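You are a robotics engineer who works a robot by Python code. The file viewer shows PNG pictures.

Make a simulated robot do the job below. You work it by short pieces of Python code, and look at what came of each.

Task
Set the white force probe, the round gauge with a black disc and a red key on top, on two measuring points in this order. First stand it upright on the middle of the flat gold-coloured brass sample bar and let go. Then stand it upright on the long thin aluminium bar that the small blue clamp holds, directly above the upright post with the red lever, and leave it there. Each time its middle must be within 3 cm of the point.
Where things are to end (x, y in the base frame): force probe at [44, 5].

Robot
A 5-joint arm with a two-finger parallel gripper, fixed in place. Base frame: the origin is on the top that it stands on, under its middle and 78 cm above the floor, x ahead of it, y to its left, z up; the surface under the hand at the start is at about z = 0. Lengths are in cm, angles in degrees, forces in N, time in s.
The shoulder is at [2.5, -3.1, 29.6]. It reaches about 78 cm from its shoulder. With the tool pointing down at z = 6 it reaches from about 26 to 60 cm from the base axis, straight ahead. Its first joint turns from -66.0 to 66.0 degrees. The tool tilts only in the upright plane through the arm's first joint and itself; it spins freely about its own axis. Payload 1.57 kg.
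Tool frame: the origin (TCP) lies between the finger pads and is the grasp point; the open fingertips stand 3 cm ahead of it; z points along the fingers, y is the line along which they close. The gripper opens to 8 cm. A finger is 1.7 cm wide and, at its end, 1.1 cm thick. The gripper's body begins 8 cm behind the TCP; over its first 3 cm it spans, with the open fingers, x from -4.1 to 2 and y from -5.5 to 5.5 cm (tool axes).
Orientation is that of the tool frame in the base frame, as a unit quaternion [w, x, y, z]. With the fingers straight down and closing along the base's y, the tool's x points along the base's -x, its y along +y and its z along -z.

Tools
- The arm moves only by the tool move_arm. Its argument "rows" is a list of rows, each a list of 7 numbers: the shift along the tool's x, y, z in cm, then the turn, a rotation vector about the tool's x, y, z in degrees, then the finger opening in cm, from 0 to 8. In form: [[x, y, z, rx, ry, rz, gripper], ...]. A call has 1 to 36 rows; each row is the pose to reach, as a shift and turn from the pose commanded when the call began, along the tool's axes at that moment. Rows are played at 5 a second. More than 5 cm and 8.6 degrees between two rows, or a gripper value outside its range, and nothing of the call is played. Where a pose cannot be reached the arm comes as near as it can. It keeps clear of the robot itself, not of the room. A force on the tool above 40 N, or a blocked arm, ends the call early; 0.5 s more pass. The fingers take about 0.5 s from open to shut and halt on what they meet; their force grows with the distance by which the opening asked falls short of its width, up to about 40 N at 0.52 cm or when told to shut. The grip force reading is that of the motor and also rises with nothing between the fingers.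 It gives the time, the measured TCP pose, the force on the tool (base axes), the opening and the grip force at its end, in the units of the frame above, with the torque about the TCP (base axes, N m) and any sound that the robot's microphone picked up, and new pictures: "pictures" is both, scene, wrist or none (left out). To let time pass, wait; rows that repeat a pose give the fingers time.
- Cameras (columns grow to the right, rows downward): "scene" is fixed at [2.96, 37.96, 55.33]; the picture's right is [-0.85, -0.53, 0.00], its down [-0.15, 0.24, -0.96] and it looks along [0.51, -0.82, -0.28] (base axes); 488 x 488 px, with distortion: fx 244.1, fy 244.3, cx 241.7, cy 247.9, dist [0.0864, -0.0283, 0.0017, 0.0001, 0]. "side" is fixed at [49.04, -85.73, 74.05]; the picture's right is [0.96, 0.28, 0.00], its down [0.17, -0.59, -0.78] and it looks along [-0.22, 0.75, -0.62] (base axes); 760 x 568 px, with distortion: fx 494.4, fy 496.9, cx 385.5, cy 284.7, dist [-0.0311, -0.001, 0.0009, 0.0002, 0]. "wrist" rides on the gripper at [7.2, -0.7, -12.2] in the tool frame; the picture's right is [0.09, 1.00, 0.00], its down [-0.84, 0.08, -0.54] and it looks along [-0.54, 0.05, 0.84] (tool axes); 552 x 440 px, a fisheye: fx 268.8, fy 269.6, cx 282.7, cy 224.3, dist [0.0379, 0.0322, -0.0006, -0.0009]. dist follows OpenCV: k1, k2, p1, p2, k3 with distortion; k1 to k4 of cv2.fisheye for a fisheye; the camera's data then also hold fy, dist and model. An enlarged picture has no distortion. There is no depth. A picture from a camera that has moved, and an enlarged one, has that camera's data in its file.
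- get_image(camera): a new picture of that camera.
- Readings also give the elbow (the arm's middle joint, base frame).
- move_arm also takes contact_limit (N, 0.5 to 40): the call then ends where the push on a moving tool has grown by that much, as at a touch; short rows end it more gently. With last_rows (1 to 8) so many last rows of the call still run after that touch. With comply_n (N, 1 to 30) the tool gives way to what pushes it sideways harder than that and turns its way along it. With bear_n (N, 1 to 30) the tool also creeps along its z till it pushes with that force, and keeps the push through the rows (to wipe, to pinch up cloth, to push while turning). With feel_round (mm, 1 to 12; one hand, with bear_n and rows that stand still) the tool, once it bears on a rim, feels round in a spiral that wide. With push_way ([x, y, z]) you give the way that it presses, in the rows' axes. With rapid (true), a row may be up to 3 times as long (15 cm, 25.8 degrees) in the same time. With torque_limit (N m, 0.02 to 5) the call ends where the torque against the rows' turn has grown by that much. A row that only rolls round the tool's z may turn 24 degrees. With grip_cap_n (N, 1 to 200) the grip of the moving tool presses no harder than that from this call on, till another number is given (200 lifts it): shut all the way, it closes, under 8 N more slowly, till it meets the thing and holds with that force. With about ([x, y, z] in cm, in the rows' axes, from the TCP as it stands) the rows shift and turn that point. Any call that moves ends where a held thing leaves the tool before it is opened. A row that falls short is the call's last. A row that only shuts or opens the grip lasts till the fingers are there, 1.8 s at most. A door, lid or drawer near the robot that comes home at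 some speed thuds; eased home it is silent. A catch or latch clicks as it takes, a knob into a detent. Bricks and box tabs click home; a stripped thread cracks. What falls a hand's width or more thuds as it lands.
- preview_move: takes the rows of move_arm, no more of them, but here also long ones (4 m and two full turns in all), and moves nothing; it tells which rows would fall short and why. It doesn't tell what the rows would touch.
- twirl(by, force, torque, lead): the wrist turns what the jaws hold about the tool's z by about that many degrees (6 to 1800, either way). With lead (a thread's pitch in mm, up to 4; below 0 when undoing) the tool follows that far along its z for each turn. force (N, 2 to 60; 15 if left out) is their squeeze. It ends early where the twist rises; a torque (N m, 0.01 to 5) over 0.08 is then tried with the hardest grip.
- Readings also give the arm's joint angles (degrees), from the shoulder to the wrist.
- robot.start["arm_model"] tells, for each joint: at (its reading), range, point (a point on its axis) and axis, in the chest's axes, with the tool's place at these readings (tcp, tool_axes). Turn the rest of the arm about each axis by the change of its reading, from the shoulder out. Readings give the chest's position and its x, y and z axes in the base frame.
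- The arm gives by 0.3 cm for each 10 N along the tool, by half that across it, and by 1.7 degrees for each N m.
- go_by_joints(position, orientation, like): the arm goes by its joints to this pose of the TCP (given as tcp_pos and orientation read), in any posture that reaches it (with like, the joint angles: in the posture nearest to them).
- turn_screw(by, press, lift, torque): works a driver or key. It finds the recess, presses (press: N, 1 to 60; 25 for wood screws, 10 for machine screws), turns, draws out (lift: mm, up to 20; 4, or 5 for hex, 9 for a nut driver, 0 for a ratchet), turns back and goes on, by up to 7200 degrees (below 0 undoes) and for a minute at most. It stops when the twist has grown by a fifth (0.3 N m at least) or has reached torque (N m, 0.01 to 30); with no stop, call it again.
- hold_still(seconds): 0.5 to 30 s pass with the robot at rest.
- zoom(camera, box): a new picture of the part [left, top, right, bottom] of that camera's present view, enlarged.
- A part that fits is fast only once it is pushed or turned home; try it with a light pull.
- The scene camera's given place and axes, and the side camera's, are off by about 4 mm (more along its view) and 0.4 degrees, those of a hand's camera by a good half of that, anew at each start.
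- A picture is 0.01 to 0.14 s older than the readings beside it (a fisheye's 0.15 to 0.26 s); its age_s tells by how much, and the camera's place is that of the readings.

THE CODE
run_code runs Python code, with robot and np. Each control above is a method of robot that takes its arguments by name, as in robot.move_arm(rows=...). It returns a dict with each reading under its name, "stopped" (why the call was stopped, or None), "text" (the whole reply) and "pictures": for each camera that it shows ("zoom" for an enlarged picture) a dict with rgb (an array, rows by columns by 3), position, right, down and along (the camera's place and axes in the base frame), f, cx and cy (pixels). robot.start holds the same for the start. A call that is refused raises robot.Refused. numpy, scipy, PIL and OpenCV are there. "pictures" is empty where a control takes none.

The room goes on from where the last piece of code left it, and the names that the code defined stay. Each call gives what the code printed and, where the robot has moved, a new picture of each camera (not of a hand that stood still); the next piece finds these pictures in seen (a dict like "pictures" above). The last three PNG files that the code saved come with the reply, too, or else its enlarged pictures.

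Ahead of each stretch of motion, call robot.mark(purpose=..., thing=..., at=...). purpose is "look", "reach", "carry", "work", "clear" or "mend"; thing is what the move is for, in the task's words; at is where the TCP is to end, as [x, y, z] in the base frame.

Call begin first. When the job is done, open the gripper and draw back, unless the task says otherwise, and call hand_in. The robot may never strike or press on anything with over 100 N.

Request:
begin()

```text
The code runs in /workdir/runs/start0.
t: 0.0
tcp_pos: [21.28, -26.74, 44.07]
orientation: [0.0, -0.001, 1.0, 0.0]
wrist_force: [0.3, 0.5, -0.4]
moment: [-0.03, -0.01, 0.01]
grip_width: 8.02
finger_force: 0.0
joint angles: [51.5, -1.9, 0.0, 76.8, 0.0, 105.1, -51.5]
elbow: [3.49, -4.05, 55.43]
chest position: [-0.01, -0.03, 29.68]
chest axes: [[1.0, 0.0004, 0.0], [-0.0004, 1.0, 0.0], [0.0, 0.0, 1.0]]
at 0 s; pictures: scene, wrist, side
```

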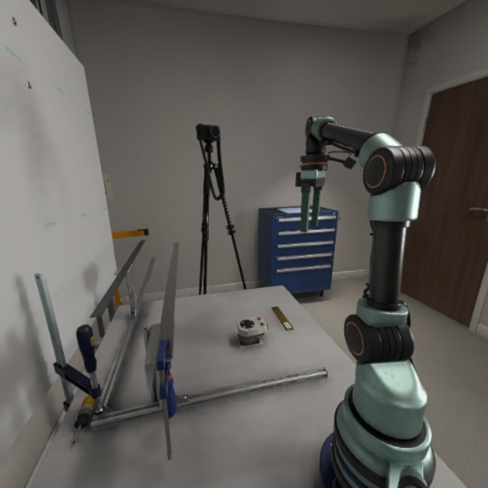

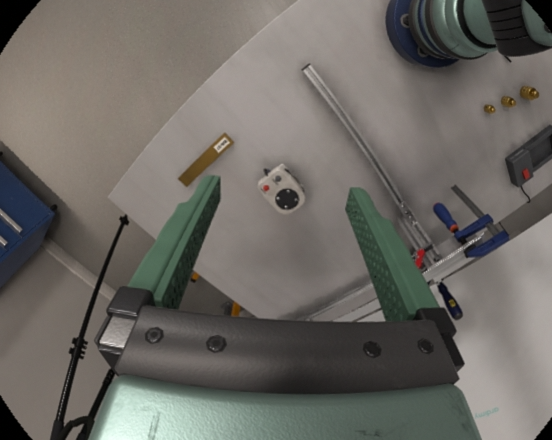

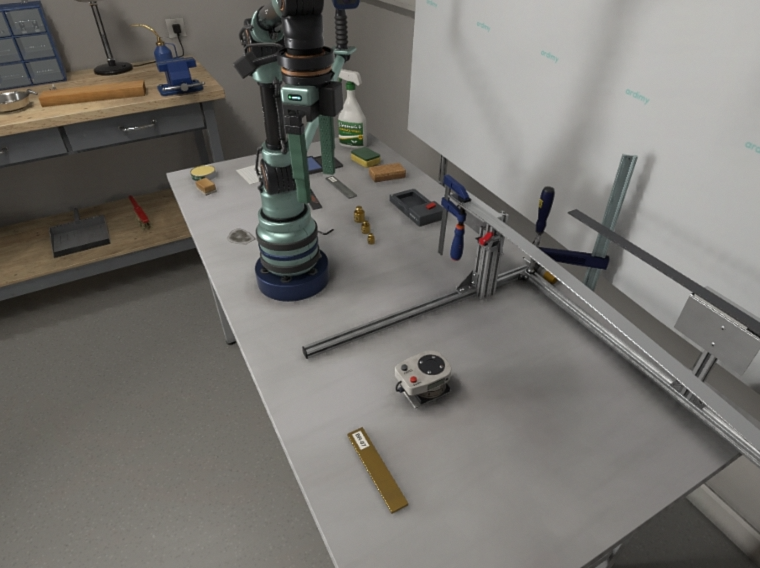

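```python
from PIL import Image
print(robot.start.keys())
print(robot.start['arm_model'])
for k,v in robot.start['pictures'].items():
    print(k,{a:b for a,b in v.items() if a!='rgb'})
def Z(cam,box,name):
    r=robot.zoom(camera=cam,box=box)
    p=r['pictures']['zoom']
    Image.fromarray(p['rgb']).save(name+'.png')
    print(name,p['rgb'].shape,{a:b for a,b in p.items() if a!='rgb'})
    return p
z1=Z('side',[370,325,480,435],'z1')
z2=Z('scene',[220,295,305,365],'z2')
z3=Z('wrist',[240,145,330,235],'z3')
```

```text
dict_keys(['stopped', 'text', 't', 'tcp_pos', 'orientation', 'wrist_force', 'moment', 'grip_width', 'finger_force', 'joint angles', 'elbow', 'chest position', 'chest axes', 'pictures', 'arm_model'])
{'at': [51.52, -1.85, 0.0, 76.79, 0.0, 105.07, -51.54], 'range': [[-64.0, 64.0], [-84.0, 118.0], [0.0, 0.0], [2.0, 147.0], [0.0, 0.0], [-107.0, 124.0], [-172.0, 172.0]], 'point': [[0.0, 0.0, -10.6], [2.49, -3.13, 0.0], [2.33, -2.94, 7.73], [3.45, -4.35, 25.83], [8.88, -11.18, 30.64], [21.24, -26.72, 35.98], [21.24, -26.72, 29.98]], 'axis': [[0.0, 0.0, -1.0], [0.7828, 0.6223, 0.0], [0.0, 0.0, 0.0], [0.7828, 0.6223, 0.0], [0.0, 0.0, 0.0], [0.7828, 0.6223, 0.0], [-0.0001, 0.0002, -1.0]], 'slides': [False, False, False, False, False, False, False], 'tcp': [21.24, -26.72, 14.48], 'tool_axes': [[-1.0, -0.0004, 0.0001], [-0.0004, 1.0, 0.0002], [-0.0001, 0.0002, -1.0]]}
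scene {'position': array([ 2.96, 37.96, 55.33]), 'right': array([-0.8499, -0.5269,  0.    ]), 'down': array([-0.1483,  0.2392, -0.9596]), 'along': array([ 0.5056, -0.8156, -0.2814]), 'f': 244.1, 'cx': 241.7, 'cy': 247.9, 'fy': 244.3, 'dist': array([ 0.0864, -0.0283,  0.0017,  0.0001,  0.    ]), 'model': 'radial', 'age_s': 0.024}
wrist {'position': array([ 14.03, -27.42,  56.45]), 'right': array([-9.320e-02,  9.957e-01,  7.000e-04]), 'down': array([0.8366, 0.078 , 0.5422]), 'along': array([ 0.5397,  0.0511, -0.8402]), 'f': 268.8, 'cx': 282.7, 'cy': 224.3, 'fy': 269.6, 'dist': array([ 0.0379,  0.0322, -0.0006, -0.0009]), 'model': 'fisheye', 'age_s': 0.195}
side {'position': array([ 49.04, -85.73,  74.05]), 'right': array([0.96  , 0.2801, 0.    ]), 'down': array([ 0.1736, -0.595 , -0.7848]), 'along': array([-0.2198,  0.7533, -0.6198]), 'f': 494.4, 'cx': 385.5, 'cy': 284.7, 'fy': 496.9, 'dist': array([-0.0311, -0.001 ,  0.0009,  0.0002,  0.    ]), 'model': 'radial', 'age_s': 0.1}
z1 (568, 760, 3) {'position': array([ 49.04, -85.73,  74.05]), 'right': array([0.96  , 0.2801, 0.    ]), 'down': array([ 0.1736, -0.595 , -0.7848]), 'along': array([-0.2198,  0.7533, -0.6198]), 'f': 2556.3, 'cx': 175.0, 'cy': -207.4, 'age_s': 0.1}
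z2 (488, 488, 3) {'position': array([ 2.96, 37.96, 55.33]), 'right': array([-0.8499, -0.5269,  0.    ]), 'down': array([-0.1483,  0.2392, -0.9596]), 'along': array([ 0.5056, -0.8156, -0.2814]), 'f': 1412.0, 'cx': 125.0, 'cy': -222.4, 'age_s': 0.024}
z3 (552, 552, 3) {'position': array([ 14.03, -27.42,  56.45]), 'right': array([-9.320e-02,  9.957e-01,  7.000e-04]), 'down': array([0.8366, 0.078 , 0.5422]), 'along': array([ 0.5397,  0.0511, -0.8402]), 'f': 1594.4, 'cx': 261.3, 'cy': 486.6, 'age_s': 0.195}
at 0 s; pictures: z1.png, z2.png, z3.png
```

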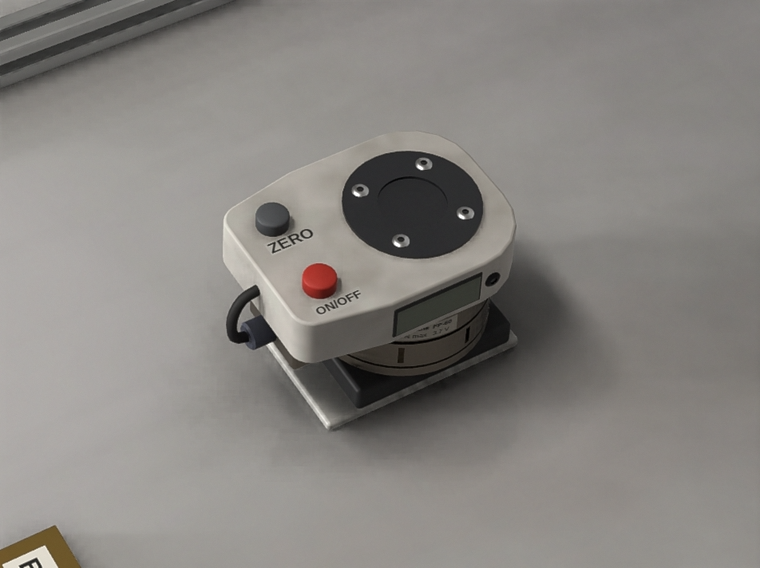

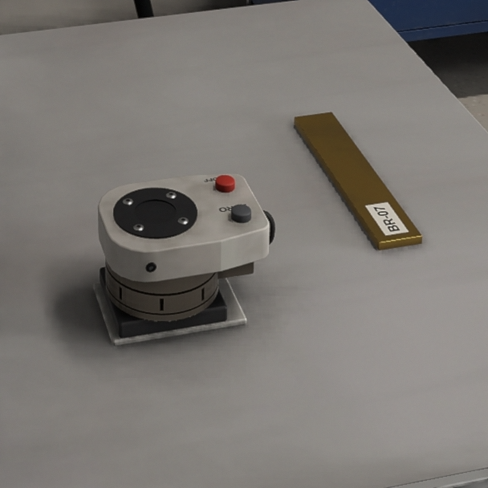

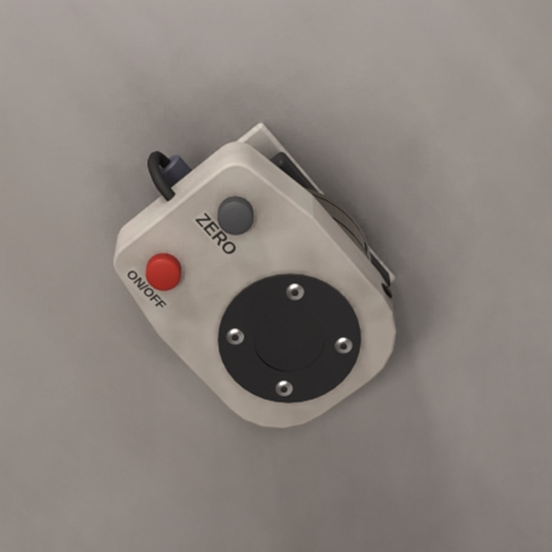

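```python
z4=Z('side',[420,160,580,320],'z4')
z5=Z('scene',[110,310,230,470],'z5')
z6=Z('wrist',[390,180,520,310],'z6')
```

```text
z4 (568, 760, 3) {'position': array([ 49.04, -85.73,  74.05]), 'right': array([0.96  , 0.2801, 0.    ]), 'down': array([ 0.1736, -0.595 , -0.7848]), 'along': array([-0.2198,  0.7533, -0.6198]), 'f': 1753.3, 'cx': -28.8, 'cy': 443.4, 'age_s': 0.1}
z5 (488, 488, 3) {'position': array([ 2.96, 37.96, 55.33]), 'right': array([-0.8499, -0.5269,  0.    ]), 'down': array([-0.1483,  0.2392, -0.9596]), 'along': array([ 0.5056, -0.8156, -0.2814]), 'f': 792.1, 'cx': 470.2, 'cy': -195.9, 'age_s': 0.024}
z6 (552, 552, 3) {'position': array([ 14.03, -27.42,  56.45]), 'right': array([-9.320e-02,  9.957e-01,  7.000e-04]), 'down': array([0.8366, 0.078 , 0.5422]), 'along': array([ 0.5397,  0.0511, -0.8402]), 'f': 735.4, 'cx': -308.6, 'cy': 199.0, 'age_s': 0.195}
at 0 s; pictures: z4.png, z5.png, z6.png
```

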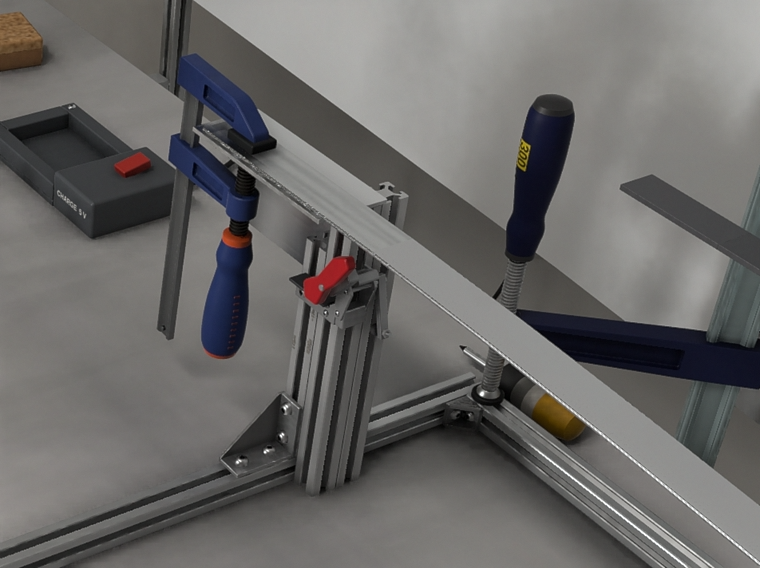

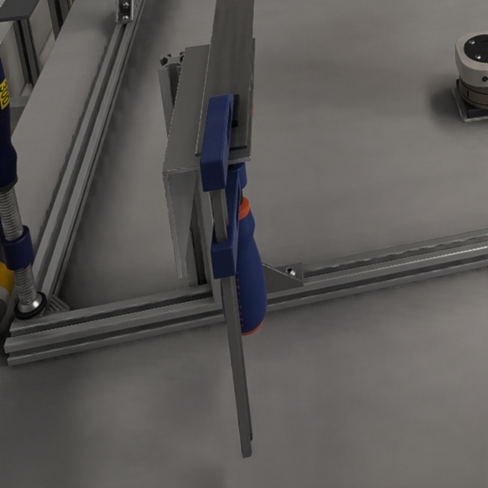

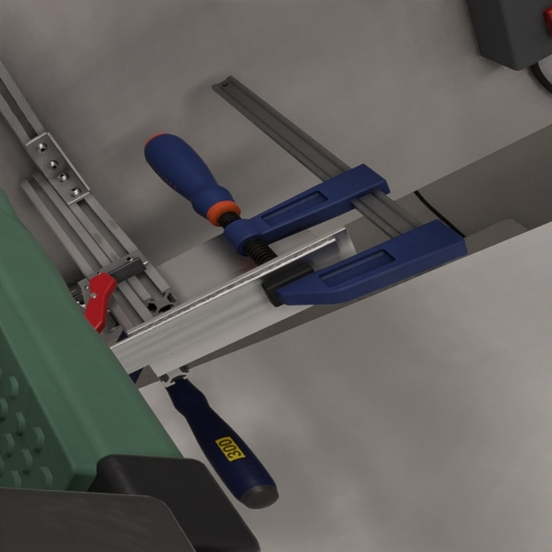

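```python
import cv2
from scipy.spatial.transform import Rotation as Rot
np.set_printoptions(precision=2,suppress=True)
def ray(p,uv):
    u,v=uv
    fx=p['f'];fy=p.get('fy',fx)
    K=np.array([[fx,0,p['cx']],[0,fy,p['cy']],[0,0,1.]])
    pt=np.array([[[u,v]]],float)
    if p.get('model')=='fisheye':
        x,y=cv2.fisheye.undistortPoints(pt,K,np.array(p['dist'],float))[0,0]
    elif p.get('model')=='radial':
        x,y=cv2.undistortPoints(pt,K,np.array(p['dist'],float))[0,0]
    else:
        x=(u-p['cx'])/fx;y=(v-p['cy'])/fy
    d=x*np.array(p['right'])+y*np.array(p['down'])+np.array(p['along'])
    return np.array(p['position'],float),d/np.linalg.norm(d)
def proj(p,P):
    d=np.array(P,float)-p['position']
    c=np.array([d@p['right'],d@p['down'],d@p['along']])
    fx=p['f'];fy=p.get('fy',fx)
    K=np.array([[fx,0,p['cx']],[0,fy,p['cy']],[0,0,1.]])
    if p.get('model')=='fisheye':
        return cv2.fisheye.projectPoints(c.reshape(1,1,3),np.zeros(3),np.zeros(3),K,np.array(p['dist'],float))[0].ravel()
    if p.get('model')=='radial':
        return cv2.projectPoints(c.reshape(1,1,3),np.zeros(3),np.zeros(3),K,np.array(p['dist'],float))[0].ravel()
    return np.array([fx*c[0]/c[2]+p['cx'],fy*c[1]/c[2]+p['cy']])
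def tri(*obs):
    A=np.zeros((3,3));b=np.zeros(3);rs=[]
    for p,uv in obs:
        o,d=ray(p,uv);M=np.eye(3)-np.outer(d,d);A+=M;b+=M@o;rs.append((o,M))
    X=np.linalg.solve(A,b)
    return X,np.array([np.linalg.norm(M@(X-o)) for o,M in rs])
def onz(p,uv,z):
    o,d=ray(p,uv);return o+d*(z-o[2])/d[2]
print('red',tri((z1,(319,275)),(z2,(225,180)),(z3,(162,272))))
print('grey',tri((z1,(272,214)),(z2,(241,210)),(z3,(235,215))))
print('disc',tri((z1,(412.5,202)),(z2,(155.5,212)),(z3,(289.5,340))))
z7=Z('side',[455,200,525,270],'z7')
z8=Z('scene',[135,315,195,375],'z8')
z9=Z('side',[325,415,435,525],'z9')
```

```text
red (array([ 37.35, -28.83,   7.77]), array([0.25, 0.27, 0.34]))
grey (array([ 35.1 , -26.57,   7.74]), array([0.27, 0.27, 0.35]))
disc (array([ 39.63, -24.31,   7.36]), array([0.26, 0.26, 0.32]))
z7 (568, 760, 3) {'position': array([ 49.04, -85.73,  74.05]), 'right': array([0.96, 0.28, 0.  ]), 'down': array([ 0.17, -0.59, -0.78]), 'along': array([-0.22,  0.75, -0.62]), 'f': 4013.9, 'cx': -471.0, 'cy': 687.0, 'age_s': 0.1}
z8 (488, 488, 3) {'position': array([ 2.96, 37.96, 55.33]), 'right': array([-0.85, -0.53,  0.  ]), 'down': array([-0.15,  0.24, -0.96]), 'along': array([ 0.51, -0.82, -0.28]), 'f': 2021.7, 'cx': 865.4, 'cy': -540.4, 'age_s': 0.024}
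z9 (568, 760, 3) {'position': array([ 49.04, -85.73,  74.05]), 'right': array([0.96, 0.28, 0.  ]), 'down': array([ 0.17, -0.59, -0.78]), 'along': array([-0.22,  0.75, -0.62]), 'f': 2535.0, 'cx': 408.3, 'cy': -665.9, 'age_s': 0.1}
at 0 s; pictures: z7.png, z8.png, z9.png
```

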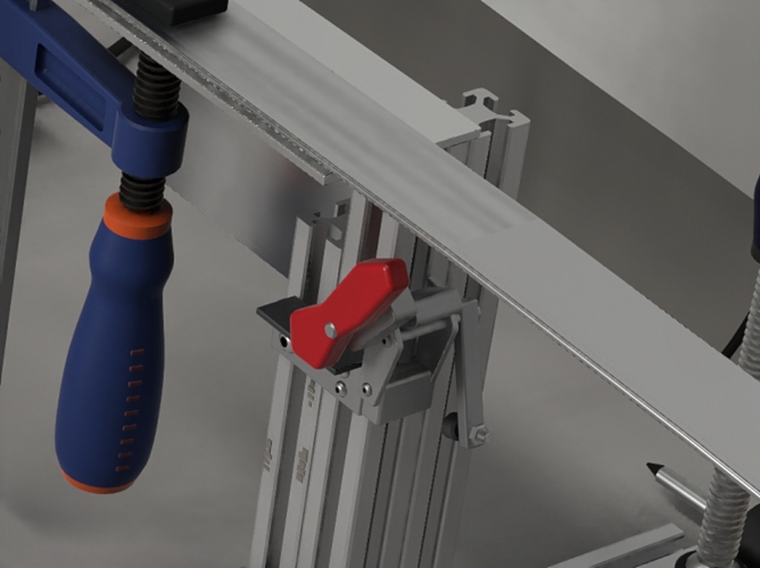

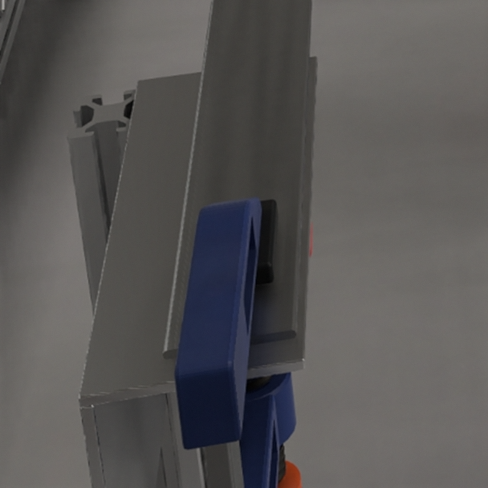

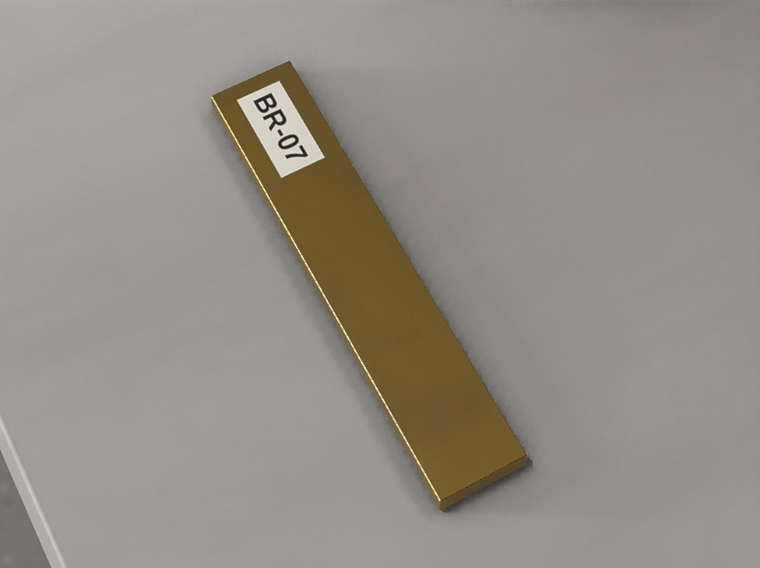

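```python
z10=Z('wrist',[168,122,244,198],'z10')
z11=Z('scene',[228,308,276,356],'z11')
z12=Z('side',[388,345,460,417],'z12')
```

```text
z10 (552, 552, 3) {'position': array([ 14.03, -27.42,  56.45]), 'right': array([-0.09,  1.  ,  0.  ]), 'down': array([0.84, 0.08, 0.54]), 'along': array([ 0.54,  0.05, -0.84]), 'f': 1694.5, 'cx': 798.1, 'cy': 714.2, 'age_s': 0.195}
z11 (488, 488, 3) {'position': array([ 2.96, 37.96, 55.33]), 'right': array([-0.85, -0.53,  0.  ]), 'down': array([-0.15,  0.24, -0.96]), 'along': array([ 0.51, -0.82, -0.28]), 'f': 2498.1, 'cx': 139.6, 'cy': -603.9, 'age_s': 0.024}
z12 (568, 760, 3) {'position': array([ 49.04, -85.73,  74.05]), 'right': array([0.96, 0.28, 0.  ]), 'down': array([ 0.17, -0.59, -0.78]), 'along': array([-0.22,  0.75, -0.62]), 'f': 3906.1, 'cx': 74.8, 'cy': -474.2, 'age_s': 0.1}
at 0 s; pictures: z10.png, z11.png, z12.png
```

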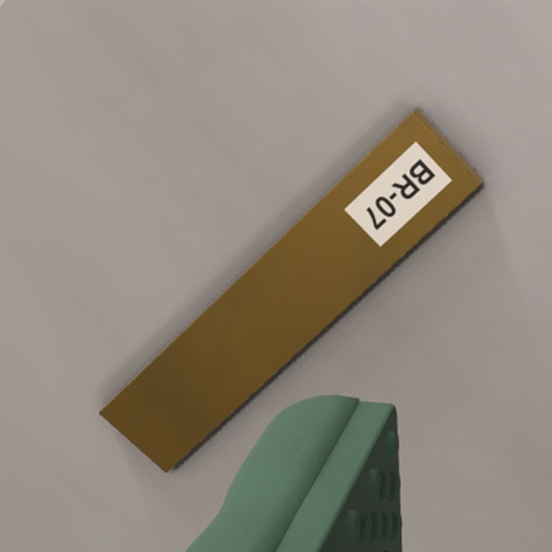

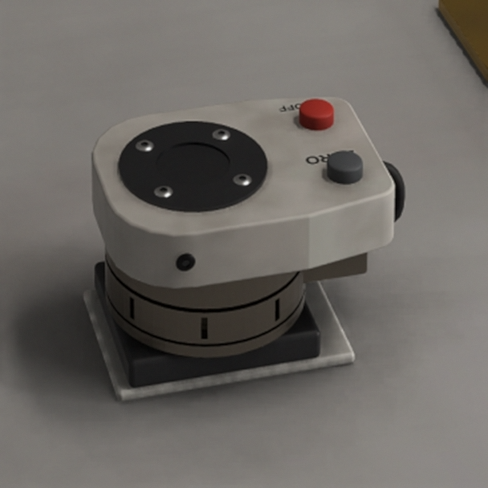

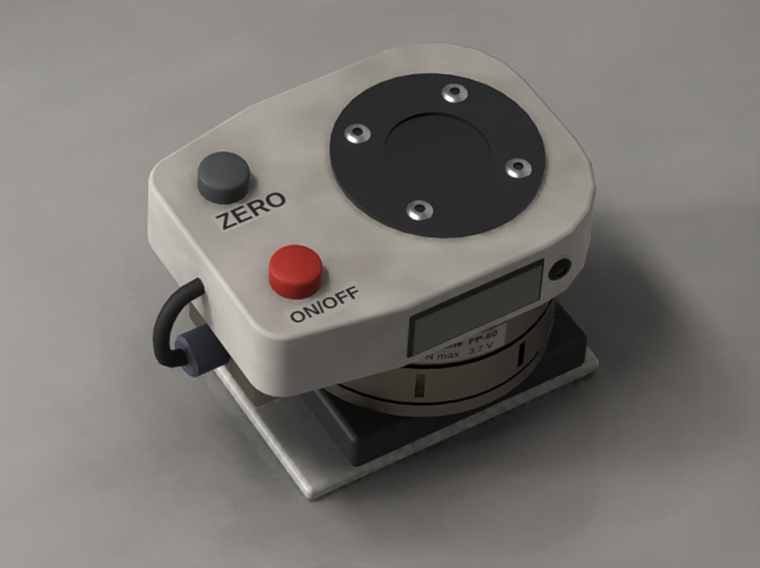

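```python
pts={
'A':[(z12,(357,132)),(z3,(294,291)),(z11,(242,179))],
'B':[(z12,(455,91)),(z3,(344,345)),(z11,(164,190))],
'C':[(z12,(518,166)),(z3,(284,388)),(z11,(145,145))],
'D':[(z12,(419,208)),(z3,(235,336)),(z11,(221,133))],
'red':[(z12,(295,264)),(z3,(162,273)),(z11,(316,108))],
'grey':[(z12,(223,170)),(z3,(235,216)),(z11,(345,161))],
'b1':[(z9,(211,96)),(z10,(415,112)),(z2,(421,236))],
'b2':[(z9,(290,61)),(z10,(481,183)),(z2,(379,242))],
'b3':[(z9,(526,455)),(z10,(166,472)),(z2,(294,117))],
'b4':[(z9,(441,501)),(z10,(99,413)),(z2,(332,112))],
'base_greyback':[(z3,(261,123)),(z11,(353,355))],
'base_greyfront':[(z3,(396,277)),(z11,(121,392))],
'base_redfront':[(z12,(598,361)),(z11,(84,291))],
'brk_far':[(z7,(481,128)),(z8,(139,81))],
'brk_near':[(z7,(328,176)),(z8,(316,57))],
'post2':[(z7,(495,107)),(z8,(102,115))],
}
for k,v in pts.items(): print(k,tri(*v))
z13=Z('side',[432,165,492,225],'z13')
z14=Z('wrist',[405,225,475,295],'z14')
z15=Z('side',[560,260,760,480],'z15')
```

```text
A (array([ 37.74, -24.33,   7.45]), array([0.25, 0.32, 0.25]))
B (array([ 39.62, -22.42,   7.46]), array([0.28, 0.34, 0.26]))
C (array([ 41.5 , -24.31,   7.45]), array([0.26, 0.33, 0.26]))
D (array([ 39.62, -26.2 ,   7.48]), array([0.25, 0.34, 0.27]))
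red (array([ 37.37, -28.83,   7.76]), array([0.25, 0.34, 0.27]))
grey (array([ 35.11, -26.57,   7.75]), array([0.27, 0.34, 0.27]))
b1 (array([ 28.24, -38.56,   1.44]), array([0.3 , 0.42, 0.34]))
b2 (array([ 30.3 , -36.51,   1.44]), array([0.33, 0.43, 0.36]))
b3 (array([ 41.49, -47.72,   1.47]), array([0.25, 0.44, 0.36]))
b4 (array([ 39.42, -49.79,   1.51]), array([0.27, 0.45, 0.38]))
base_greyback (array([ 33.94, -25.52,   1.66]), array([0.07, 0.07]))
base_greyfront (array([ 39.46, -19.89,   1.68]), array([0.07, 0.07]))
base_redfront (array([ 43.95, -24.33,   1.11]), array([0.09, 0.09]))
brk_far (array([47.31,  6.03, 22.06]), array([0.11, 0.11]))
brk_near (array([43.88,  2.54, 22.1 ]), array([0.12, 0.12]))
post2 (array([47.42,  7.4 , 21.81]), array([0.28, 0.28]))
z13 (568, 760, 3) {'position': array([ 49.04, -85.73,  74.05]), 'right': array([0.96, 0.28, 0.  ]), 'down': array([ 0.17, -0.59, -0.78]), 'along': array([-0.22,  0.75, -0.62]), 'f': 4676.4, 'cx': -345.9, 'cy': 1131.1, 'age_s': 0.1}
z14 (552, 552, 3) {'position': array([ 14.03, -27.42,  56.45]), 'right': array([-0.09,  1.  ,  0.  ]), 'down': array([0.84, 0.08, 0.54]), 'along': array([ 0.54,  0.05, -0.84]), 'f': 1481.6, 'cx': -717.8, 'cy': 41.2, 'age_s': 0.195}
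z15 (568, 760, 3) {'position': array([ 49.04, -85.73,  74.05]), 'right': array([0.96, 0.28, 0.  ]), 'down': array([ 0.17, -0.59, -0.78]), 'along': array([-0.22,  0.75, -0.62]), 'f': 1255.1, 'cx': -255.7, 'cy': 64.1, 'age_s': 0.1}
at 0 s; pictures: z13.png, z14.png, z15.png
```

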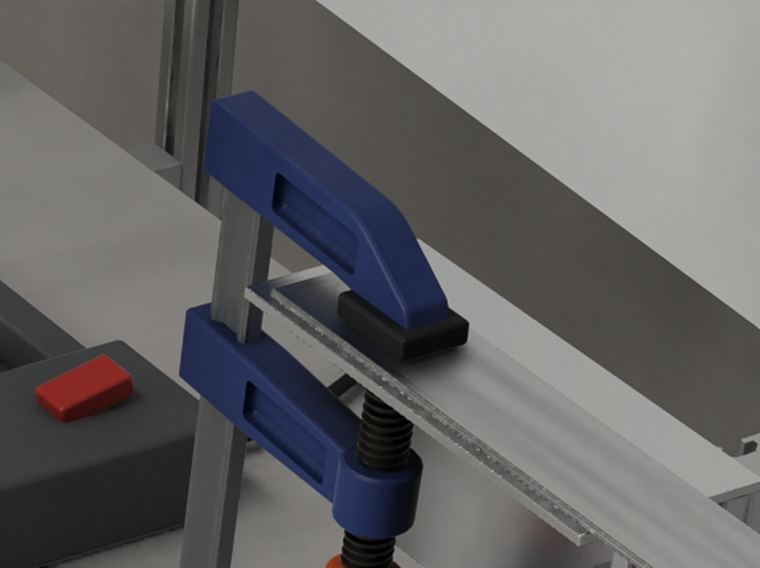

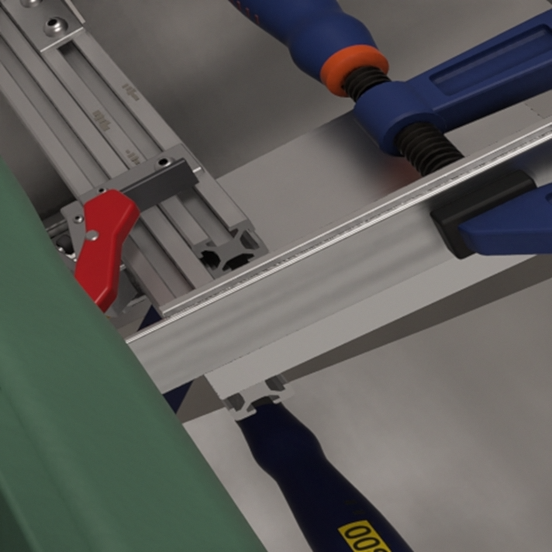

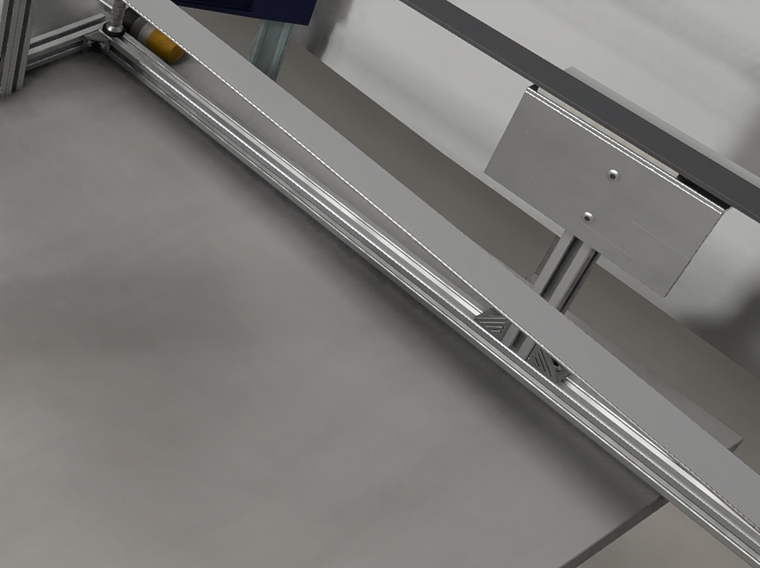

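```python
z16=Z('side',[270,130,350,210],'z16')
z17=Z('scene',[285,190,335,240],'z17')
z18=Z('wrist',[180,130,400,310],'z18')
```

```text
z16 (568, 760, 3) {'position': array([ 49.04, -85.73,  74.05]), 'right': array([0.96, 0.28, 0.  ]), 'down': array([ 0.17, -0.59, -0.78]), 'along': array([-0.22,  0.75, -0.62]), 'f': 3497.5, 'cx': 916.5, 'cy': 1095.1, 'age_s': 0.1}
z17 (488, 488, 3) {'position': array([ 2.96, 37.96, 55.33]), 'right': array([-0.85, -0.53,  0.  ]), 'down': array([-0.15,  0.24, -0.96]), 'along': array([ 0.51, -0.82, -0.28]), 'f': 2399.9, 'cx': -421.0, 'cy': 565.4, 'age_s': 0.024}
z18 (552, 552, 3) {'position': array([ 14.03, -27.42,  56.45]), 'right': array([-0.09,  1.  ,  0.  ]), 'down': array([0.84, 0.08, 0.54]), 'along': array([ 0.54,  0.05, -0.84]), 'f': 617.4, 'cx': 255.6, 'cy': 287.3, 'age_s': 0.195}
at 0 s; pictures: z16.png, z17.png, z18.png
```

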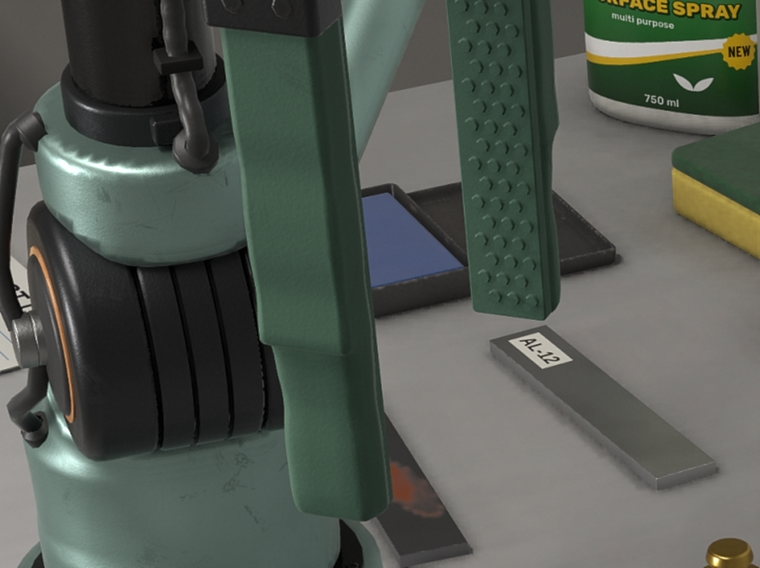

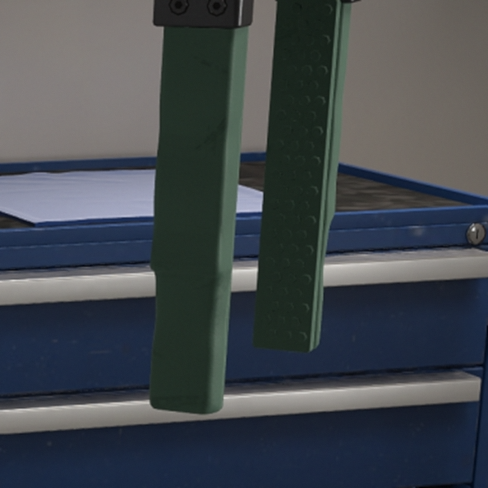

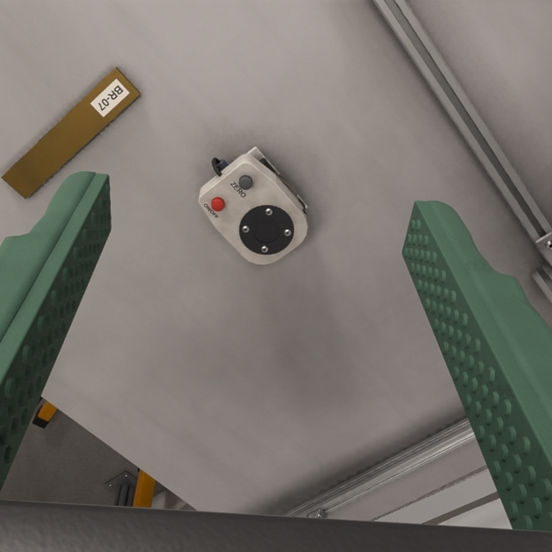

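```python
z19=Z('side',[285,325,345,375],'z19')
z20=Z('scene',[300,352,344,396],'z20')
z21=Z('wrist',[285,48,335,98],'z21')
```

```text
z19 (568, 760, 3) {'position': array([ 49.04, -85.73,  74.05]), 'right': array([0.96, 0.28, 0.  ]), 'down': array([ 0.17, -0.59, -0.78]), 'along': array([-0.22,  0.75, -0.62]), 'f': 5629.0, 'cx': 1183.7, 'cy': -456.6, 'age_s': 0.1}
z20 (488, 488, 3) {'position': array([ 2.96, 37.96, 55.33]), 'right': array([-0.85, -0.53,  0.  ]), 'down': array([-0.15,  0.24, -0.96]), 'along': array([ 0.51, -0.82, -0.28]), 'f': 2765.1, 'cx': -640.1, 'cy': -1140.6, 'age_s': 0.024}
z21 (552, 552, 3) {'position': array([ 14.03, -27.42,  56.45]), 'right': array([-0.09,  1.  ,  0.  ]), 'down': array([0.84, 0.08, 0.54]), 'along': array([ 0.54,  0.05, -0.84]), 'f': 2059.2, 'cx': 35.3, 'cy': 1567.8, 'age_s': 0.195}
at 0 s; pictures: z19.png, z20.png, z21.png
```

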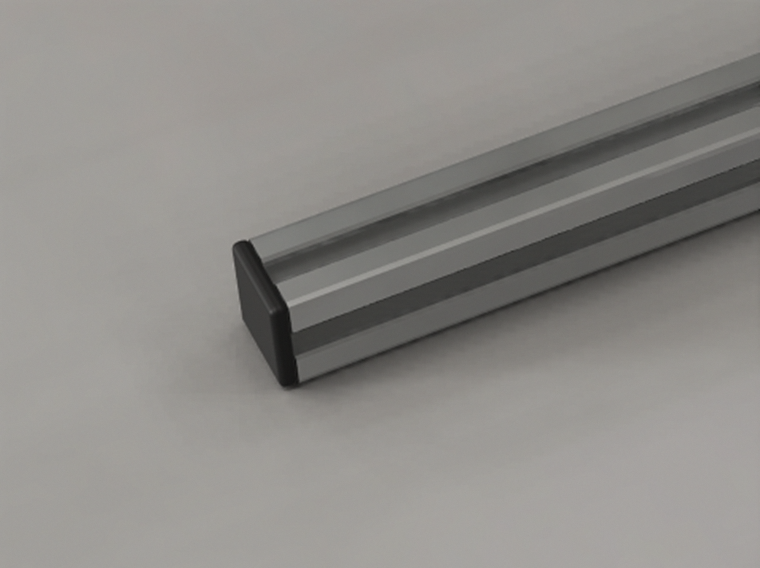

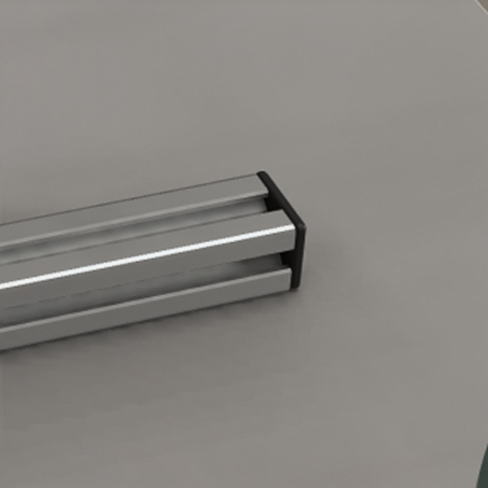

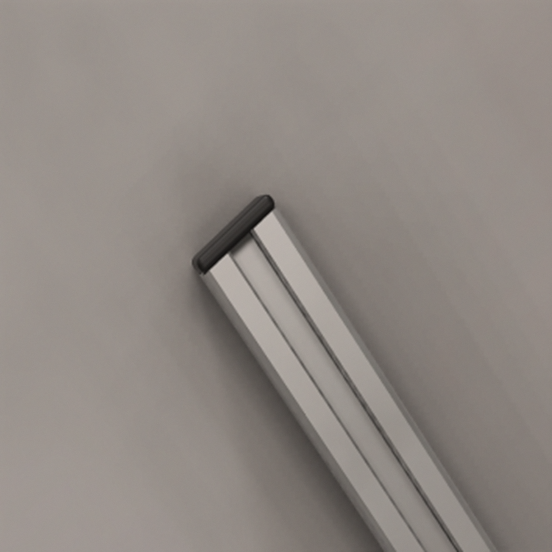

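```python
from scipy.optimize import least_squares
for nm,P in [('+y x-',(20.43,-22.73,41.07)),('+y x+',(22.13,-22.73,41.07)),('-y x-',(20.43,-30.75,41.07)),('-y x+',(22.13,-30.75,41.07))]:
    print(nm,proj(z16,P),proj(z17,P),proj(z18,P))
pts['rail_near']=[(z19,(288,305)),(z20,(257,174)),(z21,(205,274))]
pts['rail_far']=[(z19,(250,240)),(z20,(295,225)),(z21,(273,211))]
pts['brk_far']=[(z7,(481,128)),(z8,(139,81)),(z14,(221,399))]
pts['brk_near']=[(z7,(326,176)),(z8,(316,57)),(z14,(162,308))]
pts['brk_endnear']=[(z13,(247,288)),(z8,(303,360)),(z6,(344,229))]
pts['bar_endnear']=[(z13,(271,290)),(z8,(296,331))]
pts['rivet']=[(z7,(331,330)),(z14,(92,236))]
pts.pop('post2')
def camname(p):
    pos=np.array(p['position'])
    if np.linalg.norm(pos-[2.96,37.96,55.33])<.1: return 0
    if np.linalg.norm(pos-[49.04,-85.73,74.05])<.1: return 1
    return 2
def corr(p,c):
    i=camname(p);t=c[i*6:i*6+3];r=c[i*6+3:i*6+6]
    R=np.array([p['right'],p['down'],p['along']]).T
    q=dict(p);q['position']=np.array(p['position'])+R@t
    R2=R@Rot.from_rotvec(np.radians(r)).as_matrix()
    q['right'],q['down'],q['along']=R2.T
    return q
known=[((20.45,-22.73,41.07),[(z16,(472,311)),(z18,(415,201))]),((22.11,-22.73,41.07),[(z16,(545,320)),(z18,(402,250))]),
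((20.45,-30.75,41.07),[(z17,(310,351)),(z18,(108,174))]),((22.11,-30.75,41.07),[(z17,(254,347)),(z18,(111,222))])]
def BA(pts,known,zpri={}):
    names=list(pts);X0=np.array([tri(*pts[n])[0] for n in names]);K0=np.array([k[0] for k in known])
    def res(x):
        c=x[:18];X=x[18:18+3*len(names)].reshape(-1,3);K=x[18+3*len(names):].reshape(-1,3);out=[]
        for i,s in enumerate([1,1,.6]):
            out+=list(c[i*6:i*6+3]/(np.array([.3,.3,.5])*s))+list(c[i*6+3:i*6+6]/(.3*s))
        for n,P in zip(names,X):
            for p,uv in pts[n]:
                out+=list((proj(corr(p,c),P)-uv)/1.5)
            if n in zpri: out.append((P[2]-zpri[n][0])/zpri[n][1])
        for (P0,ob),P in zip(known,K):
            out+=list((P-P0)/.12)
            for p,uv in ob: out+=list((proj(corr(p,c),P)-uv)/2.5)
        return np.array(out)
    s=least_squares(res,np.r_[np.zeros(18),X0.ravel(),K0.ravel()],loss='soft_l1',f_scale=2)
    print('cost',s.cost);print(s.x[:18].reshape(3,6))
    X=dict(zip(names,s.x[18:18+3*len(names)].reshape(-1,3)))
    for n in names: print(n,X[n],np.array([np.linalg.norm(proj(corr(p,s.x[:18]),X[n])-uv) for p,uv in pts[n]]))
    print(s.x[18+3*len(names):].reshape(-1,3)-K0)
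    return s.x[:18],X
C,X=BA(pts,known)
```

```text
+y x- [453.58 313.97] [238.4 433.6] [406.55 189.99]
+y x+ [528.56 324.  ] [174.57 425.82] [393.08 245.16]
-y x- [297.24 489.63] [323.01 379.28] [106.15 163.69]
-y x+ [378.05 501.52] [264.12 372.9 ] [108.44 221.6 ]
cost 15.053075214922753
[[ 0.19  0.08 -0.03 -0.4   0.04  0.53]
 [-0.06 -0.07  0.01 -0.08 -0.2  -0.06]
 [-0.08 -0.12  0.03  0.13 -0.14  0.01]]
A [ 37.54 -24.27   6.96] [0.37 0.58 0.6 ]
B [ 39.43 -22.36   6.98] [0.39 0.67 0.66]
C [ 41.32 -24.25   6.98] [0.12 0.48 0.62]
D [ 39.43 -26.15   6.99] [0.3  0.12 0.33]
red [ 37.17 -28.78   7.26] [0.26 0.84 0.8 ]
grey [ 34.91 -26.51   7.24] [0.23 0.91 0.56]
b1 [ 28.01 -38.53   0.75] [0.81 0.61 0.7 ]
b2 [ 30.08 -36.46   0.75] [0.64 0.83 1.21]
b3 [ 41.32 -47.73   0.82] [0.13 0.38 0.52]
b4 [ 39.26 -49.8    0.83] [0.38 0.23 1.49]
base_greyback [ 34.09 -25.74   0.51] [1.02 0.92]
base_greyfront [ 39.66 -20.04   0.65] [1.13 0.92]
base_redfront [ 43.65 -23.94   0.54] [0.04 0.06]
brk_far [46.94  6.26 21.89] [0.28 1.46 1.45]
brk_near [43.45  2.81 21.86] [1.65 0.59 2.56]
rail_near [ 14.13 -23.74   2.13] [0.88 1.35 1.57]
rail_far [ 12.84 -22.44   2.14] [0.18 0.22 0.36]
brk_endnear [34.51 11.77 21.86] [0.54 0.19 1.33]
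bar_endnear [35.12 11.37 22.1 ] [0.34 0.35]
rivet [44.16  2.93 17.37] [0.89 1.15]
[[ 0.05  0.06  0.03]
 [-0.    0.08  0.  ]
 [ 0.07 -0.05  0.03]
 [-0.04 -0.04 -0.03]]
at 0 s; pictures: none, as the robot has not moved
```

```python
cz=lambda p:corr(p,C)
D0=(X['A']+X['B']+X['C']+X['D'])/4
a=np.array([1,1,0])/2**.5;b=np.array([-1,1,0])/2**.5
loc=lambda P:np.array([(P-D0)@a,(P-D0)@b,P[2]])
print(D0)
print('head outline z12')
for uv in [(149,172),(160,158),(250,105),(400,44),(440,42),(480,50),(530,85),(580,145),(594,185),(585,215),(545,250),(400,305),(285,338),(258,330)]:
    print(uv,loc(onz(cz(z12),uv,6.8)))
print('head outline z3')
for uv in [(113,258),(118,232),(232,145),(250,146),(320,200),(385,285),(397,330),(390,360),(360,392),(320,420),(275,429),(240,415),(160,335)]:
    print(uv,loc(onz(cz(z3),uv,6.8)))
print('base corner',loc(onz(cz(z12),(311,492),.55)))
# side heights
def onplane(p,uv,P0,n):
    o,d=ray(p,uv);return o+d*((P0-o)@n)/(d@n)
for uv in [(409,318),(543,260),(541,299),(409,357),(560,268),(400,366)]:
    print('lcd',uv,loc(onplane(cz(z12),uv,D0-3.25*b,b)))
for uv in [(308,218),(308,268),(185,261),(185,236),(185,288)]:
    print('greyside',uv,loc(onplane(cz(z11),uv,D0+3.25*b,b)))
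for uv in [(133,362),(133,386),(320,335),(320,356),(121,400),(355,362)]:
    print('black base',uv,loc(onplane(cz(z11),uv,D0+2.6*b,b)))
bc=(X['b1']+X['b2']+X['b3']+X['b4'])/4;print('brass centre',bc)
ab=lambda P:np.array([P@a,P@b,P[2]])
print('target',ab(np.array([44,5,22.])))
for k in ['brk_far','brk_near','brk_endnear','bar_endnear','rivet']: print(k,ab(X[k]))
for p,uvs in [(z8,[(165,350),(201,73),(212,0),(312,0),(296,331),(275,281),(275,200)]),(z7,[(230,0),(440,147),(535,217),(760,382),(760,488),(470,268)]),(z4,[(760,505),(760,560)]),(z14,[(126,343),(163,392),(205,375)])]:
    for uv in uvs: print(uv,ab(onz(cz(p),uv,22.13)))
print('clamp pad',ab(onz(cz(z13),(402,362),22.13)),ab(onz(cz(z13),(467,341),22.13)))
print('clamp top',ab(tri((cz(z13),(215,103)),(cz(z8),(236,372)))[0]),ab(tri((cz(z13),(400,207)),(cz(z8),(200,208)))[0]))
print('post2 top',tri((cz(z7),(492,110)),(cz(z8),(104,115)),(cz(z14),(253,393))))
for uv in [(296,481),(311,494),(327,490),(362,477)]: print('post foot',ab(onz(cz(z4),uv,0.13)))
print('post1 top',ab(tri((cz(z7),(328,213)),(cz(z14),(229,252)))[0]))
```

```text
[ 39.43 -24.26   6.98]
head outline z12
(149, 172) [-6.1   2.69  6.8 ]
(160, 158) [-5.67  2.94  6.8 ]
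(250, 105) [-3.01  3.38  6.8 ]
(400, 44) [1.12 3.37 6.8 ]
(440, 42) [1.99 2.97 6.8 ]
(480, 50) [2.68 2.29 6.8 ]
(530, 85) [3.09 0.78 6.8 ]
(580, 145) [ 3.05 -1.36  6.8 ]
(594, 185) [ 2.64 -2.53  6.8 ]
(585, 215) [ 1.94 -3.18  6.8 ]
(545, 250) [ 0.57 -3.61  6.8 ]
(400, 305) [-3.15 -3.4   6.8 ]
(285, 338) [-5.86 -2.98  6.8 ]
(258, 330) [-6.27 -2.5   6.8 ]
head outline z3
(113, 258) [-6.16 -2.67  6.8 ]
(118, 232) [-6.75 -1.9   6.8 ]
(232, 145) [-6.63  3.01  6.8 ]
(250, 146) [-6.23  3.44  6.8 ]
(320, 200) [-3.32  4.02  6.8 ]
(385, 285) [0.52 3.8  6.8 ]
(397, 330) [2.15 3.08 6.8 ]
(390, 360) [2.94 2.18 6.8 ]
(360, 392) [3.28 0.58 6.8 ]
(320, 420) [ 3.27 -1.24  6.8 ]
(275, 429) [ 2.53 -2.72  6.8 ]
(240, 415) [ 1.28 -3.32  6.8 ]
(160, 335) [-2.96 -3.39  6.8 ]
base corner [-4.81 -2.78  0.55]
lcd (409, 318) [-2.77 -3.25  6.  ]
lcd (543, 260) [ 0.83 -3.25  5.96]
lcd (541, 299) [ 0.89 -3.25  4.58]
lcd (409, 357) [-2.68 -3.25  4.61]
lcd (560, 268) [ 1.34 -3.25  5.4 ]
lcd (400, 366) [-2.91 -3.25  4.43]
greyside (308, 218) [-3.    3.25  6.49]
greyside (308, 268) [-3.02  3.25  4.6 ]
greyside (185, 261) [1.11 3.25 5.59]
greyside (185, 236) [1.1  3.25 6.52]
greyside (185, 288) [1.11 3.25 4.58]
black base (133, 362) [2.71 2.6  1.58]
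black base (133, 386) [2.72 2.6  0.65]
black base (320, 335) [-3.67  2.6   1.43]
black base (320, 356) [-3.68  2.6   0.61]
black base (121, 400) [3.13 2.6  0.18]
black base (355, 362) [-4.91  2.6   0.14]
brass centre [ 34.67 -43.13   0.79]
target [ 34.65 -27.58  22.  ]
brk_far [ 37.61 -28.77  21.89]
brk_near [ 32.71 -28.74  21.86]
brk_endnear [ 32.72 -16.08  21.86]
bar_endnear [ 32.87 -16.8   22.1 ]
rivet [ 33.29 -29.15  17.37]
(165, 350) [ 35.81 -16.86  22.13]
(201, 73) [ 35.83 -28.31  22.13]
(212, 0) [ 35.8  -32.23  22.13]
(312, 0) [ 32.85 -31.49  22.13]
(296, 331) [ 32.88 -16.77  22.13]
(275, 281) [ 33.43 -18.7   22.13]
(275, 200) [ 33.55 -21.9   22.13]
(230, 0) [ 35.73 -20.64  22.13]
(440, 147) [ 35.82 -29.33  22.13]
(535, 217) [ 35.75 -33.08  22.13]
(760, 382) [ 35.63 -41.2   22.13]
(760, 488) [ 32.74 -44.41  22.13]
(470, 268) [ 32.88 -34.15  22.13]
(760, 505) [ 34.77 -58.8   22.13]
(760, 560) [ 31.83 -61.45  22.13]
(126, 343) [ 33.   -30.15  22.13]
(163, 392) [ 35.85 -30.1   22.13]
(205, 375) [ 35.97 -28.77  22.13]
clamp pad [ 33.5  -21.07  22.13] [ 35.37 -20.99  22.13]
clamp top [ 33.82 -12.6   24.74] [ 34.92 -18.62  24.54]
post2 top (array([46.99,  7.57, 21.57]), array([0.17, 0.14, 0.04]))
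post foot [ 35.5  -26.95   0.13]
post foot [ 35.55 -28.5    0.13]
post foot [ 36.73 -28.68   0.13]
post foot [ 39.59 -28.71   0.13]
post1 top [ 35.53 -25.93  18.53]
at 0 s; pictures: none, as the robot has not moved
```

```python
def Rq(q): return Rot.from_quat([q[1],q[2],q[3],q[0]])
def Ryaw(psi): return Rot.from_euler('z',psi,degrees=True)*Rq([0,0,1,0])
cmd={'p':np.array(robot.start['tcp_pos'],float),'R':Rq(robot.start['orientation'])}
def bez(ctrl,n=400):
    ctrl=np.array(ctrl,float);t=np.linspace(0,1,n)[:,None,None];P=np.repeat(ctrl[None],n,0)
    while P.shape[1]>1: P=(1-t)*P[:,:-1]+t*P[:,1:]
    return P[:,0]
def plan(ctrl,R1,n,grip,turn=(0,1)):
    P=bez([cmd['p']]+list(ctrl));L=np.r_[0,np.cumsum(np.linalg.norm(np.diff(P,axis=0),axis=1))]
    rv=(cmd['R'].inv()*R1).as_rotvec(degrees=True);rows=[];W=[]
    for i in range(1,n+1):
        s=.5-.5*np.cos(np.pi*i/n)
        p=np.array([np.interp(s*L[-1],L,P[:,k]) for k in range(3)]);W.append(p)
        u=np.clip((i/n-turn[0])/(turn[1]-turn[0]),0,1);u=.5-.5*np.cos(np.pi*u)
        rows.append([float(v) for v in np.r_[cmd['R'].inv().apply(p-cmd['p']),rv*u,grip]])
    return rows,np.array(W)
def show(r):
    print(r['text'])
def go(rows,**kw):
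    r=robot.move_arm(rows=rows,**kw)
    if r['stopped'] is None:
        l=np.array(rows[-1]);cmd['p']=cmd['p']+cmd['R'].apply(l[:3]);cmd['R']=cmd['R']*Rot.from_rotvec(l[3:6],degrees=True)
    else:
        cmd['p']=np.array(r['tcp_pos'],float);cmd['R']=Rq(r['orientation'])
    show(r);return r
G=D0-0.9*a;G[2]=5.8
print(G)
pre=G+[0,0,6.7]
rows,W=plan([[G[0]-2,G[1],32],pre],Ryaw(45),14,8,turn=(0,.9))
print(np.linalg.norm(np.diff(W,axis=0),axis=1))
print(robot.preview_move(rows=rows)['text'])
robot.mark(purpose='reach',thing='white force probe',at=[float(v) for v in G])
r=go(rows)
w1=Z('wrist',[170,110,400,340],'w1')
s1=Z('side',[370,300,490,420],'s1')
c1=Z('scene',[220,290,286,356],'c1')
```

```text
[ 38.79 -24.89   5.8 ]
[1.38 2.22 2.95 3.53 3.93 4.14 4.14 3.93 3.53 2.95 2.22 1.38 0.47]
every row is in reach
t: 3.2
tcp_pos: [38.71, -24.88, 12.46]
orientation: [-0.002, -0.383, 0.924, 0.002]
wrist_force: [0.5, -0.7, -0.6]
moment: [0.0, -0.01, -0.02]
grip_width: 8.02
finger_force: 0.1
joint angles: [32.7, 33.4, 0.0, 92.5, 0.0, 54.2, -77.7]
elbow: [16.79, -11.02, 49.72]
joints allow a turn about the tool's z of: [250.0, -90.0]
chest position: [-0.01, -0.03, 29.68]
chest axes: [[1.0, 0.0, 0.0], [0.0, 1.0, 0.0], [0.0, 0.0, 1.0]]
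w1 (552, 552, 3) {'position': array([ 34.12, -30.22,  24.66]), 'right': array([-0.77,  0.64,  0.  ]), 'down': array([0.54, 0.64, 0.54]), 'along': array([ 0.34,  0.42, -0.84]), 'f': 576.6, 'cx': 269.7, 'cy': 274.0, 'age_s': 0.194}
s1 (568, 760, 3) {'position': array([ 49.04, -85.73,  74.05]), 'right': array([0.96, 0.28, 0.  ]), 'down': array([ 0.17, -0.59, -0.78]), 'along': array([-0.22,  0.75, -0.62]), 'f': 2346.4, 'cx': 168.1, 'cy': -72.3, 'age_s': 0.066}
c1 (488, 488, 3) {'position': array([ 2.98, 37.96, 55.33]), 'right': array([-0.85, -0.53,  0.  ]), 'down': array([-0.15,  0.24, -0.96]), 'along': array([ 0.51, -0.82, -0.28]), 'f': 1814.9, 'cx': 160.7, 'cy': -306.2, 'age_s': 0.024}
at 3 s; pictures: scene, wrist, side, w1.png, s1.png, c1.png
```

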